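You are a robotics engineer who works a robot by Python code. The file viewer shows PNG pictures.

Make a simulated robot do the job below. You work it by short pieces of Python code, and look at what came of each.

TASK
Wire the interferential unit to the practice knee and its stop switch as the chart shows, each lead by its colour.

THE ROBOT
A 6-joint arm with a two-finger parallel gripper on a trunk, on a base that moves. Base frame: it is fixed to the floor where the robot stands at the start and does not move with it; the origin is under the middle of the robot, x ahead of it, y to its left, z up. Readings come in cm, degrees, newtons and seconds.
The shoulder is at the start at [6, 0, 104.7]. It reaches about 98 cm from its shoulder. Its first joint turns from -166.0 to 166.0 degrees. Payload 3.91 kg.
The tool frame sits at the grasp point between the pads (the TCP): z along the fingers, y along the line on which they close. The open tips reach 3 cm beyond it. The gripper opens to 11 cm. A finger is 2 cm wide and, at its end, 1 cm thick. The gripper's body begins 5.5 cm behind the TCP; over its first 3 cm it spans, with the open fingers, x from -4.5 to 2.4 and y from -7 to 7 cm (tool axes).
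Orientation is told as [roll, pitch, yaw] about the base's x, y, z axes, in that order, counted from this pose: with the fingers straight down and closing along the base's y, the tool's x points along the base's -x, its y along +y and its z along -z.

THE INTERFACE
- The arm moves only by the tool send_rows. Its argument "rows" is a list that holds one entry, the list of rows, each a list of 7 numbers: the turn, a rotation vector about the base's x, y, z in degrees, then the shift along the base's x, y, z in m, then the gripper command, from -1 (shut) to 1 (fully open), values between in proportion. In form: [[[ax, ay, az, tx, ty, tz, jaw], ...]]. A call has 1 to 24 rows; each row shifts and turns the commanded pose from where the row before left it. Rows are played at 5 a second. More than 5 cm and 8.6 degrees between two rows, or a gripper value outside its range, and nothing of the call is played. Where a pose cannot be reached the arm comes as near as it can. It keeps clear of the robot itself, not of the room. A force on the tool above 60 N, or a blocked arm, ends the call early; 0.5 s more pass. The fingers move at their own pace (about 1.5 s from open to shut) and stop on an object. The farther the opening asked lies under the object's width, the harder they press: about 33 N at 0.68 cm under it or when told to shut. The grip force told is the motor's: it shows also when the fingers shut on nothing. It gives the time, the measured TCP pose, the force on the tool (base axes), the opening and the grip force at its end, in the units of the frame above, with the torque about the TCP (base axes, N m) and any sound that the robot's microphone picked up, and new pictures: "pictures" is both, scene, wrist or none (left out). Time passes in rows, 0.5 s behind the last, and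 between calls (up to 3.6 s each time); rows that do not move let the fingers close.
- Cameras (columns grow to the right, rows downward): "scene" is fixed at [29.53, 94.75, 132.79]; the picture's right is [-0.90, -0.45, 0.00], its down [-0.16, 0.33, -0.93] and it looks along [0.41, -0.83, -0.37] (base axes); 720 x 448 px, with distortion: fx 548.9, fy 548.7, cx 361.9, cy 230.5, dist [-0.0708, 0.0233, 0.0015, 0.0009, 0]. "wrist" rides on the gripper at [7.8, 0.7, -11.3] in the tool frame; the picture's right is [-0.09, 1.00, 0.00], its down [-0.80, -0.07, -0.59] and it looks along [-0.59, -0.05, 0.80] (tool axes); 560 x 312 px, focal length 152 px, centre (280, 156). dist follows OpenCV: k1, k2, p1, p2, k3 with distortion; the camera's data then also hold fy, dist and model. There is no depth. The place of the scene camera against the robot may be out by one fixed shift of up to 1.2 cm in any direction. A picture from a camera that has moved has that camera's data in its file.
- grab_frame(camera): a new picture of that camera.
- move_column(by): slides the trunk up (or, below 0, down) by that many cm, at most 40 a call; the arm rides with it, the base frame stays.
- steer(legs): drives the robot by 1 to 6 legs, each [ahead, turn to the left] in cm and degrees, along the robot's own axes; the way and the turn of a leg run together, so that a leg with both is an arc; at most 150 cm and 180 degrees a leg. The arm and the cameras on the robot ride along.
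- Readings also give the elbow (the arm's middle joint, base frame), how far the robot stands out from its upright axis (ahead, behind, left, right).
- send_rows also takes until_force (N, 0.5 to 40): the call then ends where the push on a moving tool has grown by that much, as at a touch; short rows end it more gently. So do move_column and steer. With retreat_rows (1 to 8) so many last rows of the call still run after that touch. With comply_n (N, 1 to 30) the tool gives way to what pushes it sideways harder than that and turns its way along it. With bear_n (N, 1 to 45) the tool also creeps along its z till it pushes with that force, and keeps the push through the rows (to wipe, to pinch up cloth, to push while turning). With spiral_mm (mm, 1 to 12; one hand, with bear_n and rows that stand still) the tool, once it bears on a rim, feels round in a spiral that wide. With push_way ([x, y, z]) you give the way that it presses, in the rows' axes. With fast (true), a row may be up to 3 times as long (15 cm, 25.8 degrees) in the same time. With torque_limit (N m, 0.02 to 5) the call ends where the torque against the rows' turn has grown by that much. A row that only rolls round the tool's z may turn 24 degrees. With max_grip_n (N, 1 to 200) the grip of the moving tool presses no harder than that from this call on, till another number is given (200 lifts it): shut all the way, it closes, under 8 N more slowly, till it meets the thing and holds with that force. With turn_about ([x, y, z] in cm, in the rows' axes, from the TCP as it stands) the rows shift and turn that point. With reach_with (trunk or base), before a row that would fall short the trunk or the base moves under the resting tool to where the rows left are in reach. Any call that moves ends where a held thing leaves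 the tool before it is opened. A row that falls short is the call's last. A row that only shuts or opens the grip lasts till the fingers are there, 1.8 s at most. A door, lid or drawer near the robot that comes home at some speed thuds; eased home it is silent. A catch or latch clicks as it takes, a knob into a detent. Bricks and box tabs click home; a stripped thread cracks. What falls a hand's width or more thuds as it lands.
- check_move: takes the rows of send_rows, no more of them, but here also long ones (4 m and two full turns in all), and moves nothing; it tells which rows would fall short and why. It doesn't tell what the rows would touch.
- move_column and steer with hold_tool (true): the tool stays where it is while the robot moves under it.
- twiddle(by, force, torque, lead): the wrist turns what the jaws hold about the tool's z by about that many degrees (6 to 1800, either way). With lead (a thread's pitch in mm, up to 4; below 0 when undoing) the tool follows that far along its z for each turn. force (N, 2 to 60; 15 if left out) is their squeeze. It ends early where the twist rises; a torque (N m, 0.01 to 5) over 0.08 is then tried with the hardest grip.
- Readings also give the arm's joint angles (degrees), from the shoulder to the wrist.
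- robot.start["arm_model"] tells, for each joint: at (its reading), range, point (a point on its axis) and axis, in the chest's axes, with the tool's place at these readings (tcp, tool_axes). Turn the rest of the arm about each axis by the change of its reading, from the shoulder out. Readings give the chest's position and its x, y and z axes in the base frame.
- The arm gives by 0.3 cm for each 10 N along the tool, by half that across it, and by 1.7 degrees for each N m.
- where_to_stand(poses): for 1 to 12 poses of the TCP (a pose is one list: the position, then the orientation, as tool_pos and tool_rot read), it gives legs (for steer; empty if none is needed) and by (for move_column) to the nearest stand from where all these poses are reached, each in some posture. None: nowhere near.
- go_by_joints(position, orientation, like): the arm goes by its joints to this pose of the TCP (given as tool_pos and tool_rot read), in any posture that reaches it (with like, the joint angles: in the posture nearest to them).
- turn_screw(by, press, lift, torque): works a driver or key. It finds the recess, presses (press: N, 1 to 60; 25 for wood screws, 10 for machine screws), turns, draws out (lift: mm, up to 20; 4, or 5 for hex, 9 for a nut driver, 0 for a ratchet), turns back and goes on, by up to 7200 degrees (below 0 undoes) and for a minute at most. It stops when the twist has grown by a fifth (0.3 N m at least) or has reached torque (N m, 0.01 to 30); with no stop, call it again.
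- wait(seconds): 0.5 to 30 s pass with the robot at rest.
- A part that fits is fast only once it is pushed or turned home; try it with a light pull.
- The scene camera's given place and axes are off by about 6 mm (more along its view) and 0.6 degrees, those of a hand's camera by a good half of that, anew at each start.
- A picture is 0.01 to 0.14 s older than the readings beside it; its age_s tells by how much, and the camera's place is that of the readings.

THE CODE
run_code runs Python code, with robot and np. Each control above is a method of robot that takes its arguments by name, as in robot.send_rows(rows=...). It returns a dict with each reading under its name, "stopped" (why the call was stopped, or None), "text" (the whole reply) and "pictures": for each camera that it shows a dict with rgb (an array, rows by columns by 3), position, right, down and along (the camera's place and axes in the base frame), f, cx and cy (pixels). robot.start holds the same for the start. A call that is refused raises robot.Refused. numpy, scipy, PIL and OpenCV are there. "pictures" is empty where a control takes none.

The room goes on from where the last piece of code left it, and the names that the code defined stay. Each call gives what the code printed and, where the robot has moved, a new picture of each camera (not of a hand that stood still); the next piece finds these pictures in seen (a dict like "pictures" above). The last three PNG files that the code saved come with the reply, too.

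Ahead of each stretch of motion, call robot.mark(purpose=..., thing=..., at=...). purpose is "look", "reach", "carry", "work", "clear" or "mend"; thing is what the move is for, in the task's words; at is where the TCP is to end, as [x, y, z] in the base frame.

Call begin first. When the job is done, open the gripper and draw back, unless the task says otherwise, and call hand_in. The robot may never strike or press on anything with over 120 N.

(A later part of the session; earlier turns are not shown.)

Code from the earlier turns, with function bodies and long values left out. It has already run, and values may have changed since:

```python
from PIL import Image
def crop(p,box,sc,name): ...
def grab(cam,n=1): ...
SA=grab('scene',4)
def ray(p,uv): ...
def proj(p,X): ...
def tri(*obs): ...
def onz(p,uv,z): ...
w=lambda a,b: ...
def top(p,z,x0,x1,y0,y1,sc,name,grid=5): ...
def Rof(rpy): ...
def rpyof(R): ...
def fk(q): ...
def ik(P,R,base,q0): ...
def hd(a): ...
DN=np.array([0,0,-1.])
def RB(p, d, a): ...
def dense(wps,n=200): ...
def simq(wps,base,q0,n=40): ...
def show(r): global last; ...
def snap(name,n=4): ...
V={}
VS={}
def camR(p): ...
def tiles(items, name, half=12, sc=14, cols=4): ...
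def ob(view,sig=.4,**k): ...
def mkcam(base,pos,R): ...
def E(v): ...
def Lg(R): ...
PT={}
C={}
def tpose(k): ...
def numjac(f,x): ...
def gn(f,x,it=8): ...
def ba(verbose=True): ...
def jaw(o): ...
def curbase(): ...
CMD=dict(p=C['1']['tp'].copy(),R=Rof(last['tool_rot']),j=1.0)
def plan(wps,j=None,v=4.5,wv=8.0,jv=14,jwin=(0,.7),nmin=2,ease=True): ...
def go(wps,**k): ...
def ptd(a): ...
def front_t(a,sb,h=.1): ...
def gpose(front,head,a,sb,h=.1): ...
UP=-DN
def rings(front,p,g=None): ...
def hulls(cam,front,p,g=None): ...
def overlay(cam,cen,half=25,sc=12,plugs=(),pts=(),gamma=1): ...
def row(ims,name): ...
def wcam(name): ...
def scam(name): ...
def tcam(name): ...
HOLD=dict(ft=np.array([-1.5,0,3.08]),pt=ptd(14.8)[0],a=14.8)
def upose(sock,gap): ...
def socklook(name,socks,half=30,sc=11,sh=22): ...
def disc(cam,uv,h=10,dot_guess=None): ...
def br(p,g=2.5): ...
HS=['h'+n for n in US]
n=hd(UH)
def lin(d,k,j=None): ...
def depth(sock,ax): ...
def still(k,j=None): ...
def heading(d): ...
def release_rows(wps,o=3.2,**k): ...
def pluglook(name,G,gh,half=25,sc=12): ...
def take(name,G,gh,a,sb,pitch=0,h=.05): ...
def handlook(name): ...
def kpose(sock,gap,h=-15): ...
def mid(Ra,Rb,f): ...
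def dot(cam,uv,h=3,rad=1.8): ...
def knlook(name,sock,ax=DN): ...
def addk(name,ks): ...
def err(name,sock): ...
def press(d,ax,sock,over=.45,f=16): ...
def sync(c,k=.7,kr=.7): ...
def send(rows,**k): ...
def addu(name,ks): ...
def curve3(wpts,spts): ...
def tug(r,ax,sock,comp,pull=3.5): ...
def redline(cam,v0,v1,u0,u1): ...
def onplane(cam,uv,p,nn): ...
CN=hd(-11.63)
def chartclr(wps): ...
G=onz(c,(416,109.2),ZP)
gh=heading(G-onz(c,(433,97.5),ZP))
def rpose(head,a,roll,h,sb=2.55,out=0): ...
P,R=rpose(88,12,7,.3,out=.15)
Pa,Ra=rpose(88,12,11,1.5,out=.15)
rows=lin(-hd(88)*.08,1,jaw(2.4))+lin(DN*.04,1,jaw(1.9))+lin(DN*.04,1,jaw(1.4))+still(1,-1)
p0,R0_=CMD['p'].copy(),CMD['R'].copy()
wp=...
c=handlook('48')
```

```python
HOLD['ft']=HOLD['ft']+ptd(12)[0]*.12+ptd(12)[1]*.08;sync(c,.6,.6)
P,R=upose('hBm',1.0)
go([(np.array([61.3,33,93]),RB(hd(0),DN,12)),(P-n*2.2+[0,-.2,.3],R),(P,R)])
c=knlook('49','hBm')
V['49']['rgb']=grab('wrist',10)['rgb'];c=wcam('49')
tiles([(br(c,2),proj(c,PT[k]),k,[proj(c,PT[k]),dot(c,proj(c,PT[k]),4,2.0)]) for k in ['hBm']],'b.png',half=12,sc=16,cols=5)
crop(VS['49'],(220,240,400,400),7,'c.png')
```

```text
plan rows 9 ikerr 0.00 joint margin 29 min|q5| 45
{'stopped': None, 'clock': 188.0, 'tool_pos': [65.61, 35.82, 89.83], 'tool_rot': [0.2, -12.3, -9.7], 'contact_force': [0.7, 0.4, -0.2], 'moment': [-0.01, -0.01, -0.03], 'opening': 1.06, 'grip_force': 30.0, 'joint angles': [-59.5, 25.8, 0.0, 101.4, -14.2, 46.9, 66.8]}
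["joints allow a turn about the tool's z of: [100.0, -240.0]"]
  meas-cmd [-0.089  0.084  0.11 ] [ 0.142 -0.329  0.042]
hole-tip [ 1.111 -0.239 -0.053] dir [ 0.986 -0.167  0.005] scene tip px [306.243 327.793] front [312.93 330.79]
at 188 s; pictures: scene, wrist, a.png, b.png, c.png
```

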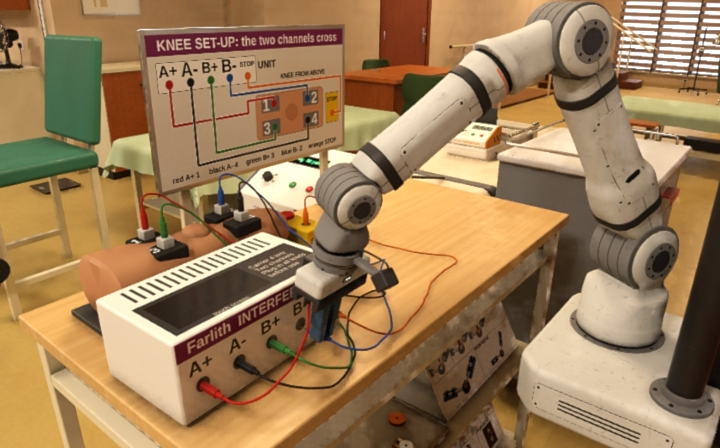

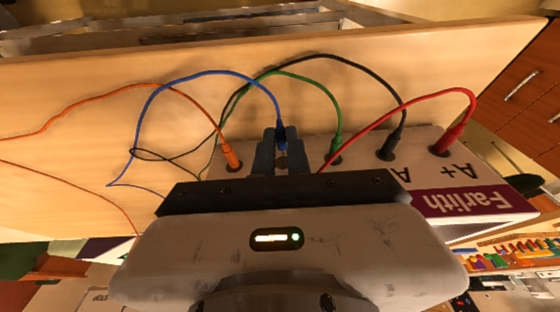

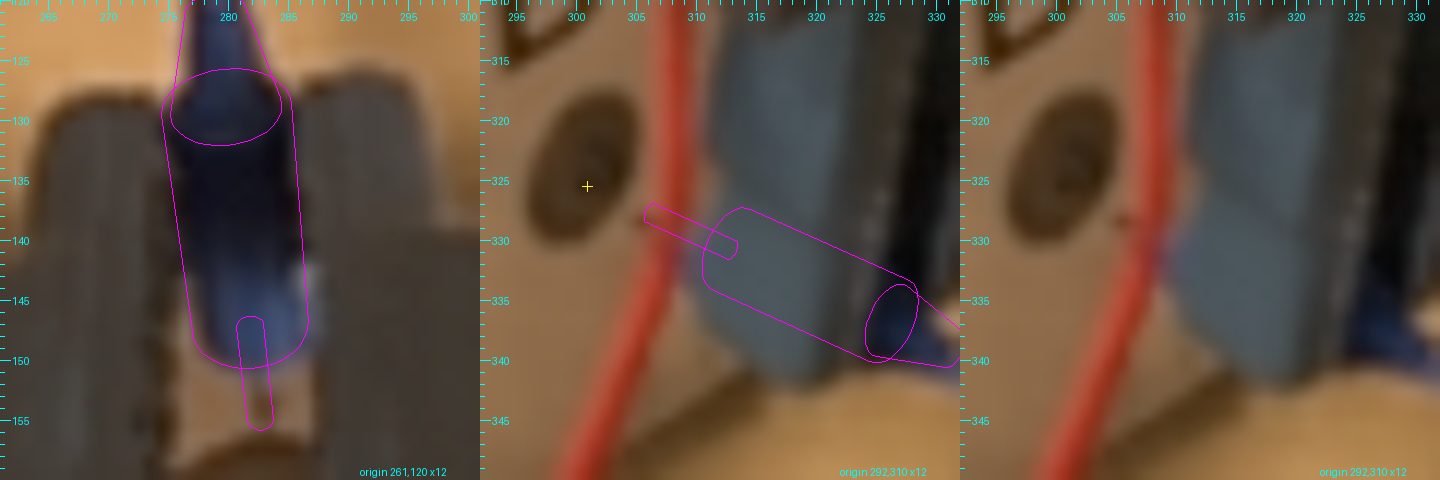

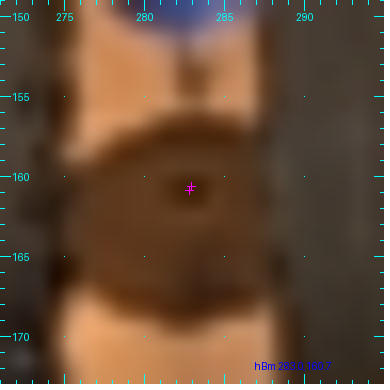

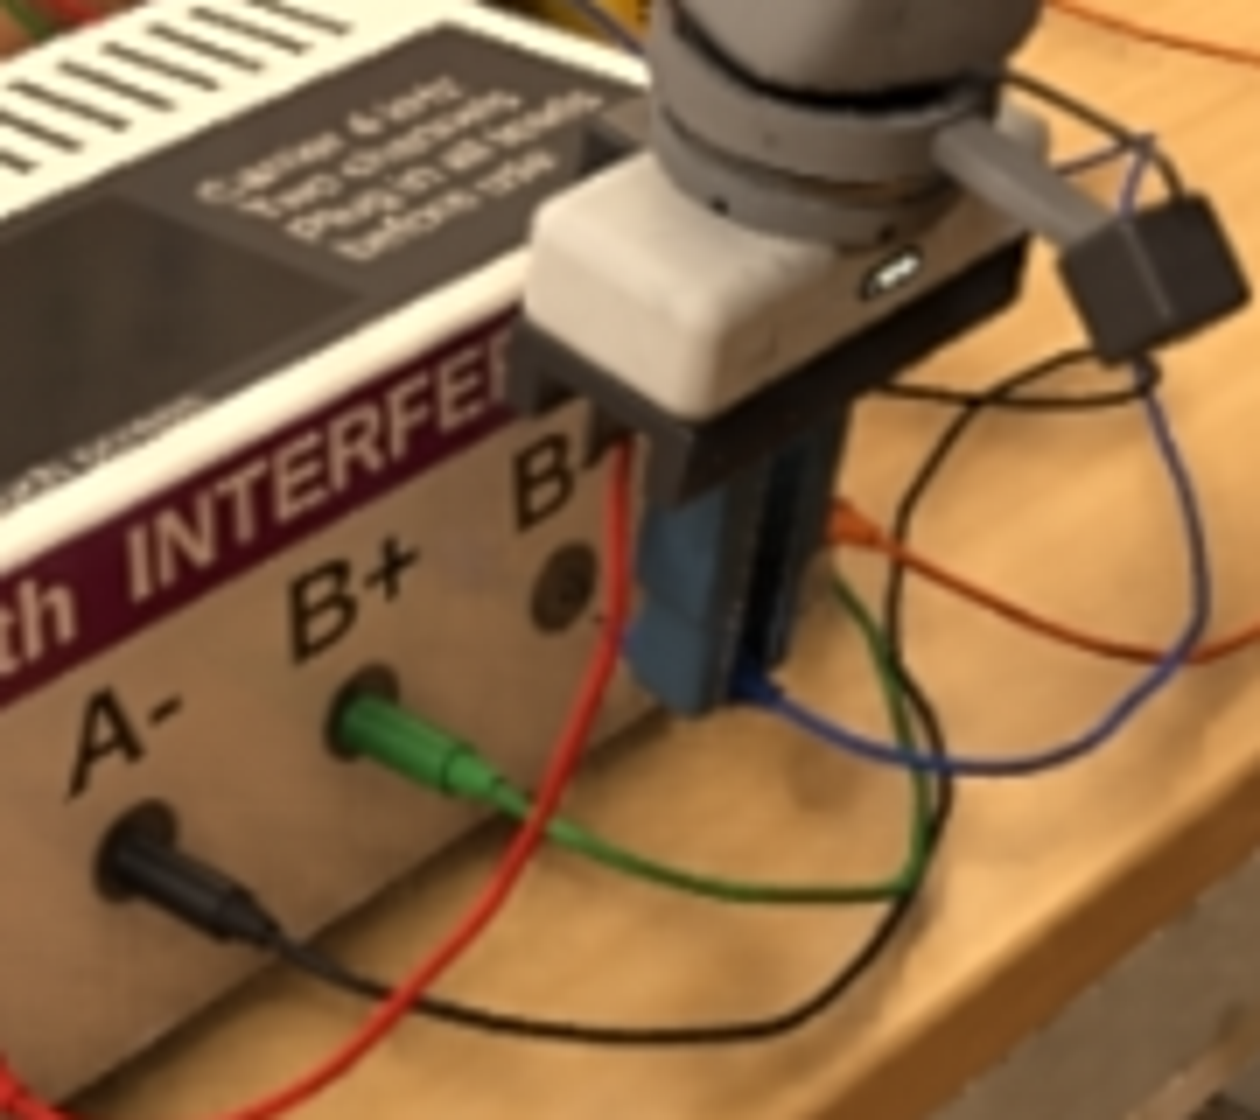

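```python
ob('49',.3,hBm=(282.9,160.8));ba(['hBm']);c=C['49'];d=err('49','hBm');print(d@n,d-n*(d@n))
VS['49']=grab('scene',12);sc_=scam('49');tip=PT['hBm']-d
print(proj(c,tip),proj(sc_,tip))
for a,b in [((283,155.2),(305,328.1)),((283,155.0),(305.3,327.8))]:
    X,e=tri((c,a),(sc_,b));dd=PT['hBm']-X;print(e,dd@n,dd-n*(dd@n), c['tR'].T@(X-c['tp']))
df=dict(sc_);df['rgb']=np.clip(128+3*(VS['49']['rgb'].astype(float)-VS['48']['rgb']),0,255).astype(np.uint8)
fc=[proj(sc_,c['tp']+c['tR']@np.array([x,1.53,3])) for x in(-.95,.95)]
tiles([(br(sc_,1.5),(309,331),'tip',[proj(sc_,tip)]+fc),(df,(309,331),'diff',[proj(sc_,tip)]+fc),(br(c,2),(283,154),'w',[proj(c,tip)])],'a.png',half=14,sc=16)
```

```text
chi2 83.8 dof 251 S [ 0.165  0.731 -0.779 -0.01   0.786  0.483] 
M [-0.044 -0.073  0.056 -0.132 -0.121  0.163] sdM [0.051 0.031 0.07  0.065 0.111 0.065] F [-0.053  0.09   0.01 ]
 view 35 [ 0.065  0.006  0.006  0.014 -0.018 -0.05 ]
 view 39 [-0.05  -0.012 -0.028 -0.016  0.024 -0.028]
 view 43 [-0.106 -0.041 -0.037 -0.017 -0.041 -0.036]
 view 49 [-0.055 -0.017 -0.083 -0.002  0.01   0.029]
  hBm [70.35  34.938 86.929] [0.06 0.04 0.08]
hole-tip [ 1.116 -0.25  -0.044] pose-cmd [-0.145  0.067  0.027]
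1.142451220492285 [-0.01  -0.058 -0.044]
[282.737 155.033] [306.235 327.883]
[0.02, 0.02] 0.9257798433528892 [-0.013 -0.076  0.089] [-3.237  0.018  3.68 ]
[0.04, 0.04] 1.0080059084712951 [-0.014 -0.082  0.029] [-3.17   0.024  3.604]
at 188 s; pictures: a.png
```

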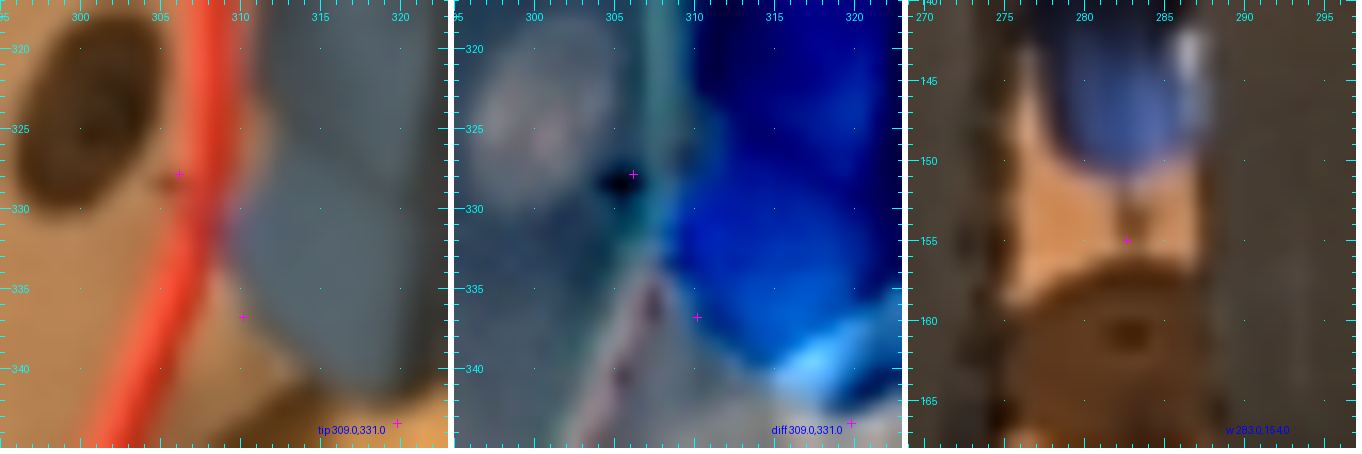

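```python
HOLD['ft']=np.array([-3.22,0.02,3.66])-HOLD['pt']*1.35
d=err('49','hBm');sync(C['49'],1);print(d@n,d-n*(d@n))
robot.mark(purpose='work',thing='blue lead plug into unit B-',at=upose('hBm',-1.35)[0].tolist())
r=press(d,n,'hBm',over=.95,f=17)
tug(r,n,'hBm',.04)
c=knlook('50','hBm')
crop(VS['50'],(220,240,400,400),7,'c.png')
```

```text
hole-tip [ 0.92  -0.238  0.073] pose-cmd [-0.145  0.067  0.027]
0.9468761976505555 [-0.013 -0.078  0.073]
{'stopped': "stopped in row 16: the force on the tool changed by as much as was asked; the commanded pose now lies on the row's line, as far along as the tool got", 'clock': 191.7, 'tool_pos': [67.92, 35.3, 89.83], 'tool_rot': [-0.2, -11.6, -9.6], 'contact_force': [-5.8, 1.7, 0.4], 'moment': [0.04, 0.12, 0.04], 'opening': 1.06, 'grip_force': 29.7, 'joint angles': [-57.1, 27.5, 0.0, 98.2, -12.8, 48.4, 63.3]}
["joints allow a turn about the tool's z of: [100.0, -230.0]", 'heard: snap', "stopped in row 16: the force on the tool changed by as much as was asked; the commanded pose now lies on the row's line, as far along as the tool got"]
  meas-cmd [0. 0. 0.] [-0.224  0.65   0.01 ]
  pin depth 1.43 side [-0.006 -0.038 -0.036]
{'stopped': None, 'clock': 192.6, 'tool_pos': [67.88, 35.3, 89.8], 'tool_rot': [0.1, -12.4, -9.7], 'contact_force': [5.5, 0.0, 0.0], 'moment': [-0.01, -0.07, -0.05], 'opening': 1.06, 'grip_force': 29.9, 'joint angles': [-57.4, 27.2, 0.0, 98.8, -13.7, 47.7, 64.2]}
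['mean force: [4.93, 0.31, 0.52]', "joints allow a turn about the tool's z of: [100.0, -230.0]"]
  meas-cmd [ 0.335 -0.064 -0.03 ] [-0.069 -0.188 -0.029]
  pin depth 1.44 side [-0.006 -0.032 -0.012]
hole-tip [-1.35   0.252  0.034] dir [ 0.986 -0.167  0.005] scene tip px [294.481 322.717] front [300.943 325.623]
at 193 s; pictures: scene, wrist, a.png, c.png
```

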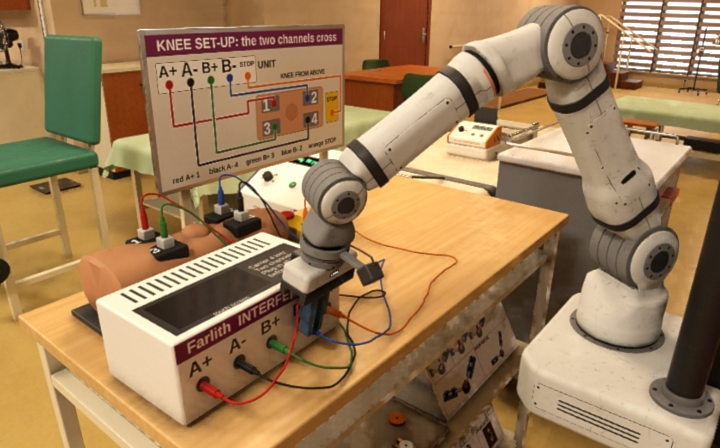

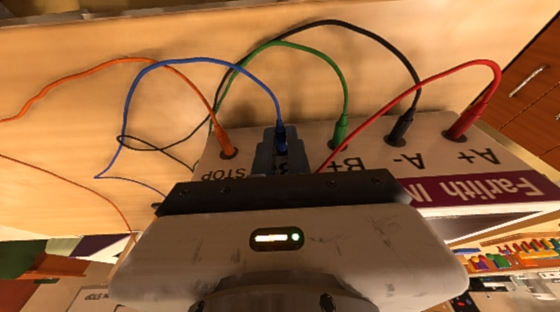

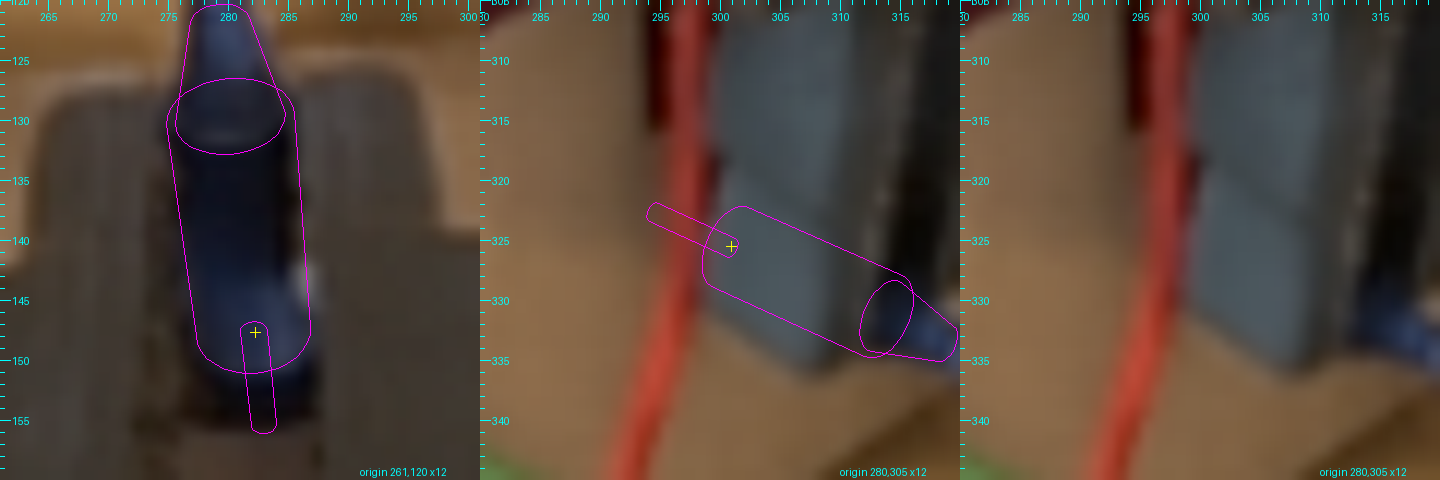

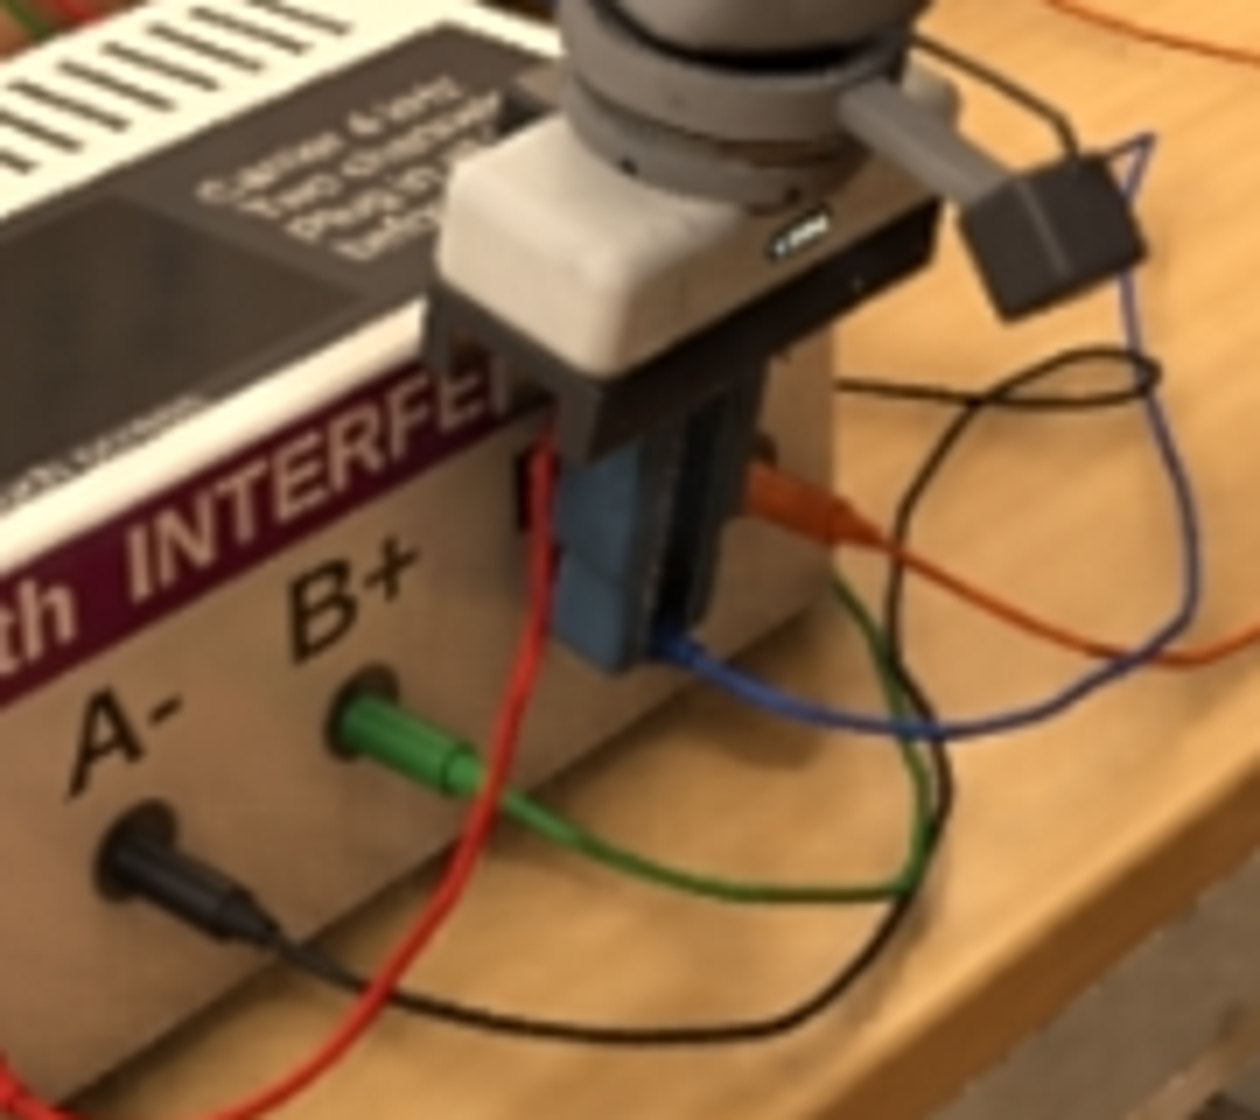

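```python
p0,R0_=CMD['p'].copy(),CMD['R'].copy();Pe=np.array([57,26,114.])
robot.mark(purpose='clear',thing='blue lead plug in unit B-',at=Pe.tolist())
rows=release_rows([(p0-n*2.2+UP*3,R0_),(p0-n*5.5+UP*11,R0_),(Pe,R0_)],o=2.8,j=1.0,jwin=(.5,1))
send(rows)
W,S=snap('51',8);sc_=scam('51')
crop(S,(100,160,470,430),3.8,'b.png')
r1=[overlay(sc_,proj(sc_,PT[k]-n*1.5),18,8,plugs=[(PT[k],n)]) for k in HS];r2=[overlay(sc_,proj(sc_,PT[k]+UP*1.5),18,8,plugs=[(PT[k],DN)]) for k in ['s1','s4','s3','s2','sw']]
out=Image.new('RGB',(1440,576))
for i in range(5): out.paste(r1[i],(288*i,0));out.paste(r2[i],(288*i,288))
out.save('a.png')
crop(np.clip(np.abs(S['rgb'].astype(int)-SA['rgb'])*2,0,255).astype(np.uint8),(0,0,720,448),1.8,'c.png')
```

```text
plan rows 9 ikerr 0.00 joint margin 39 min|q5| 47
{'stopped': None, 'clock': 195.9, 'tool_pos': [57.06, 26.05, 113.77], 'tool_rot': [0.1, -11.9, -10.0], 'contact_force': [0.3, 0.2, -0.4], 'moment': [0.02, 0.01, 0.0], 'opening': 10.98, 'grip_force': 0.1, 'joint angles': [-59.1, -1.8, 0.0, 99.2, -10.3, 76.4, 59.3]}
["joints allow a turn about the tool's z of: [110.0, -230.0]"]
  meas-cmd [ 0.06  0.05 -0.23] [ 0.016  0.305 -0.329]
at 196 s; pictures: scene, wrist, b.png, a.png, c.png
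```

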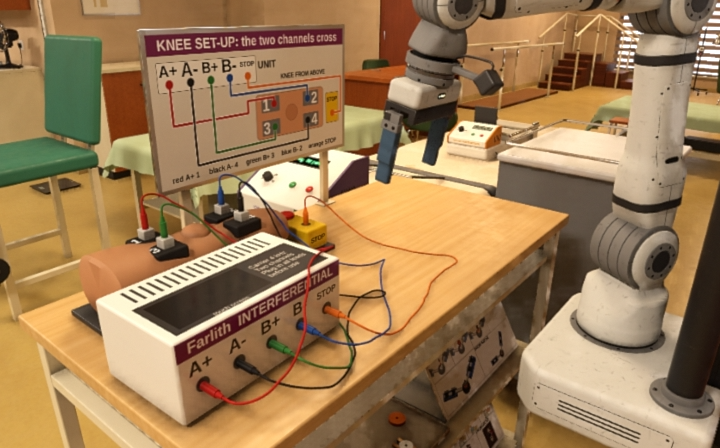

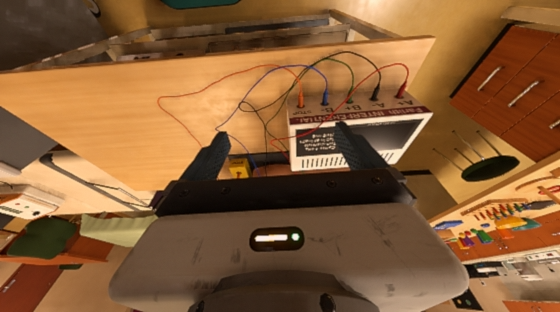

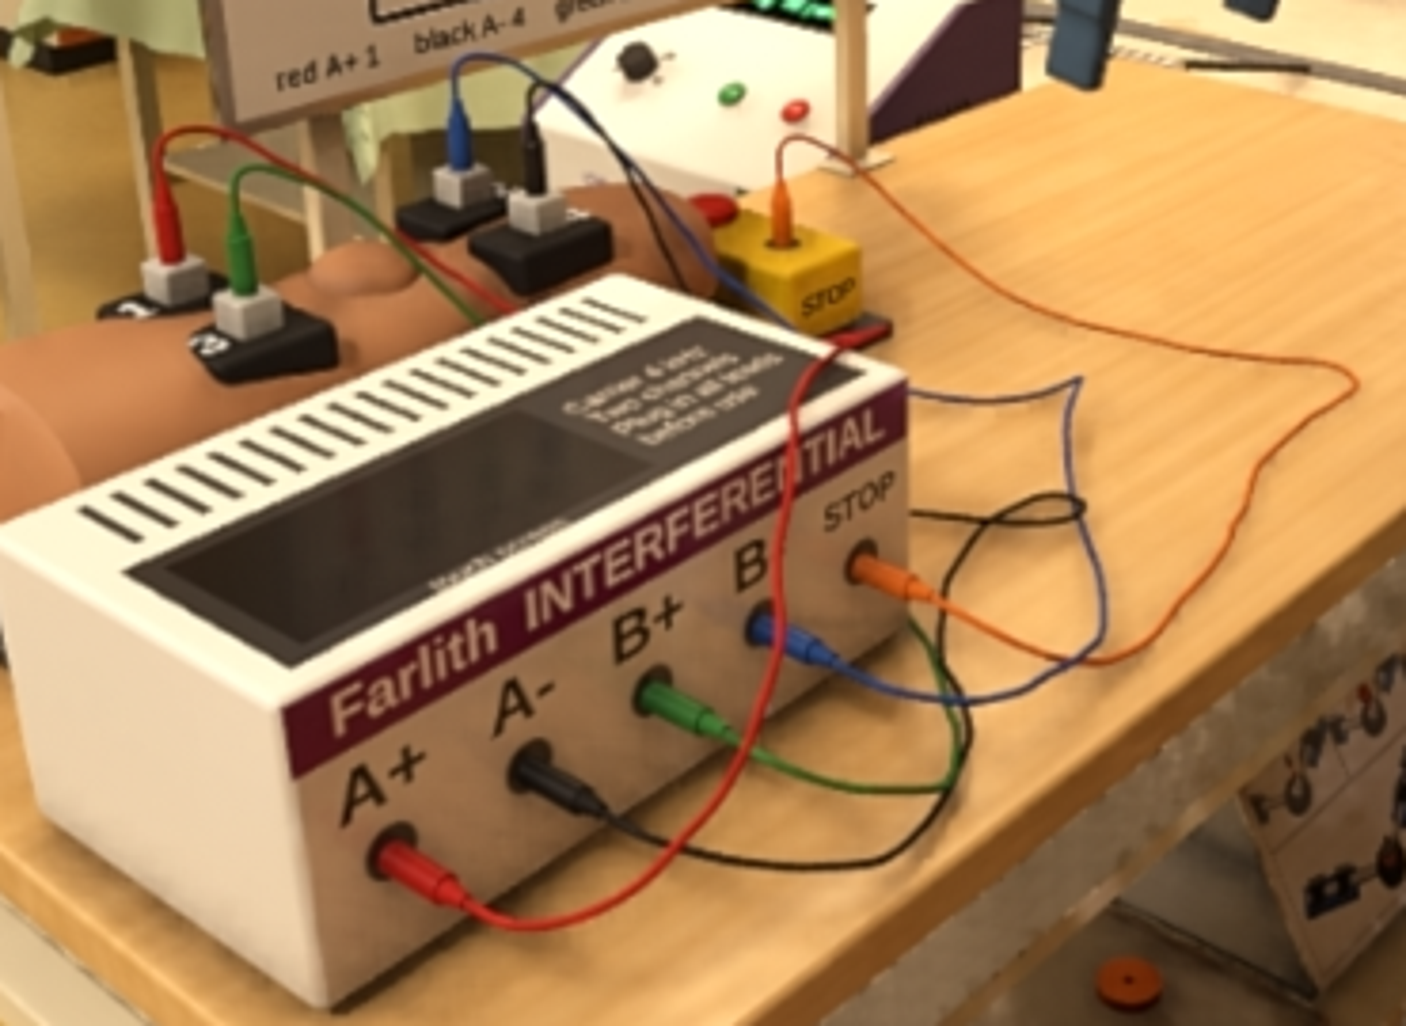

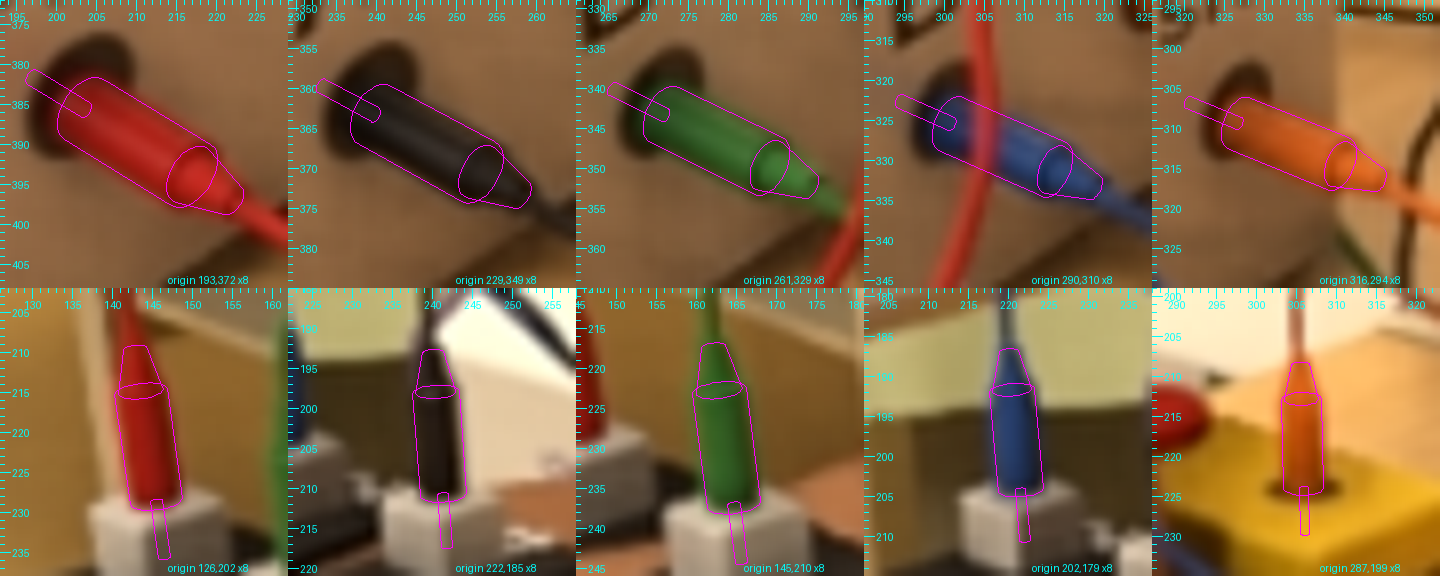

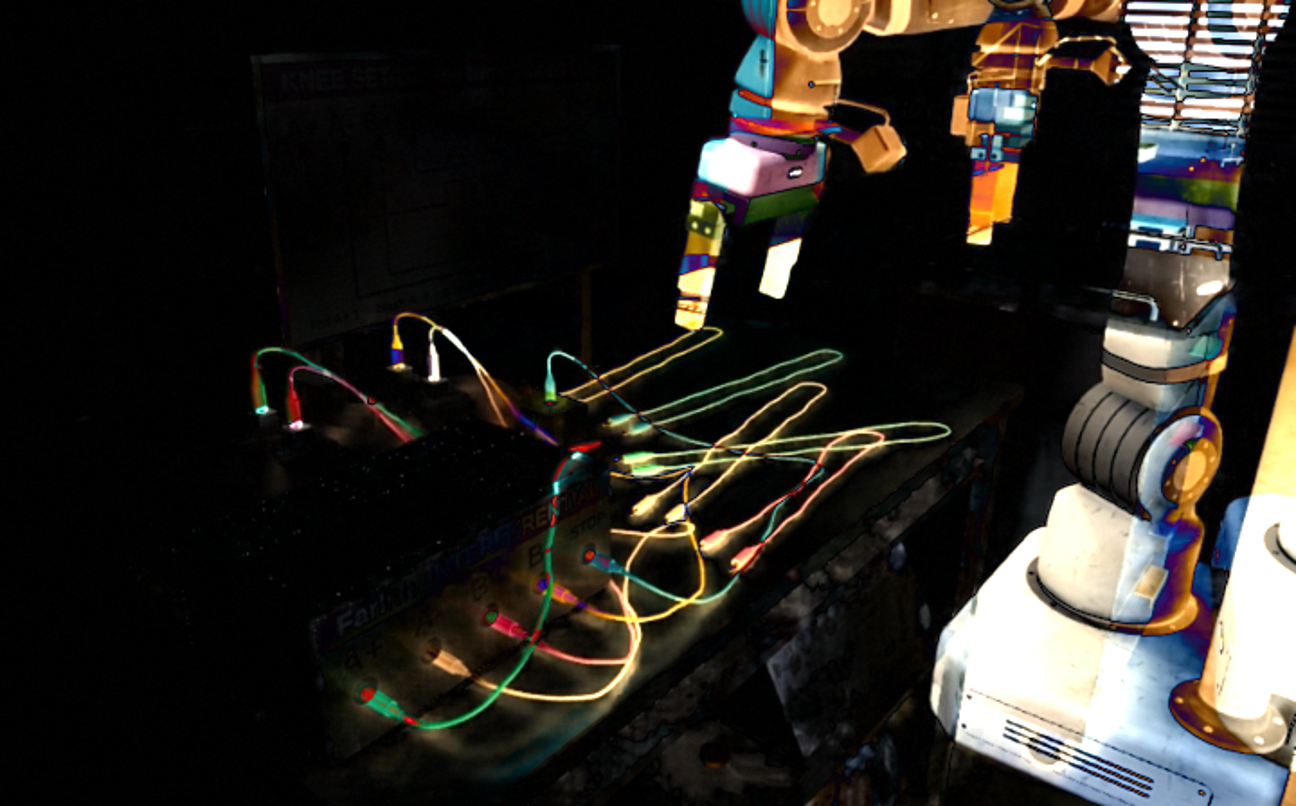

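Request:
hand_in()

```text
Handed in.
```

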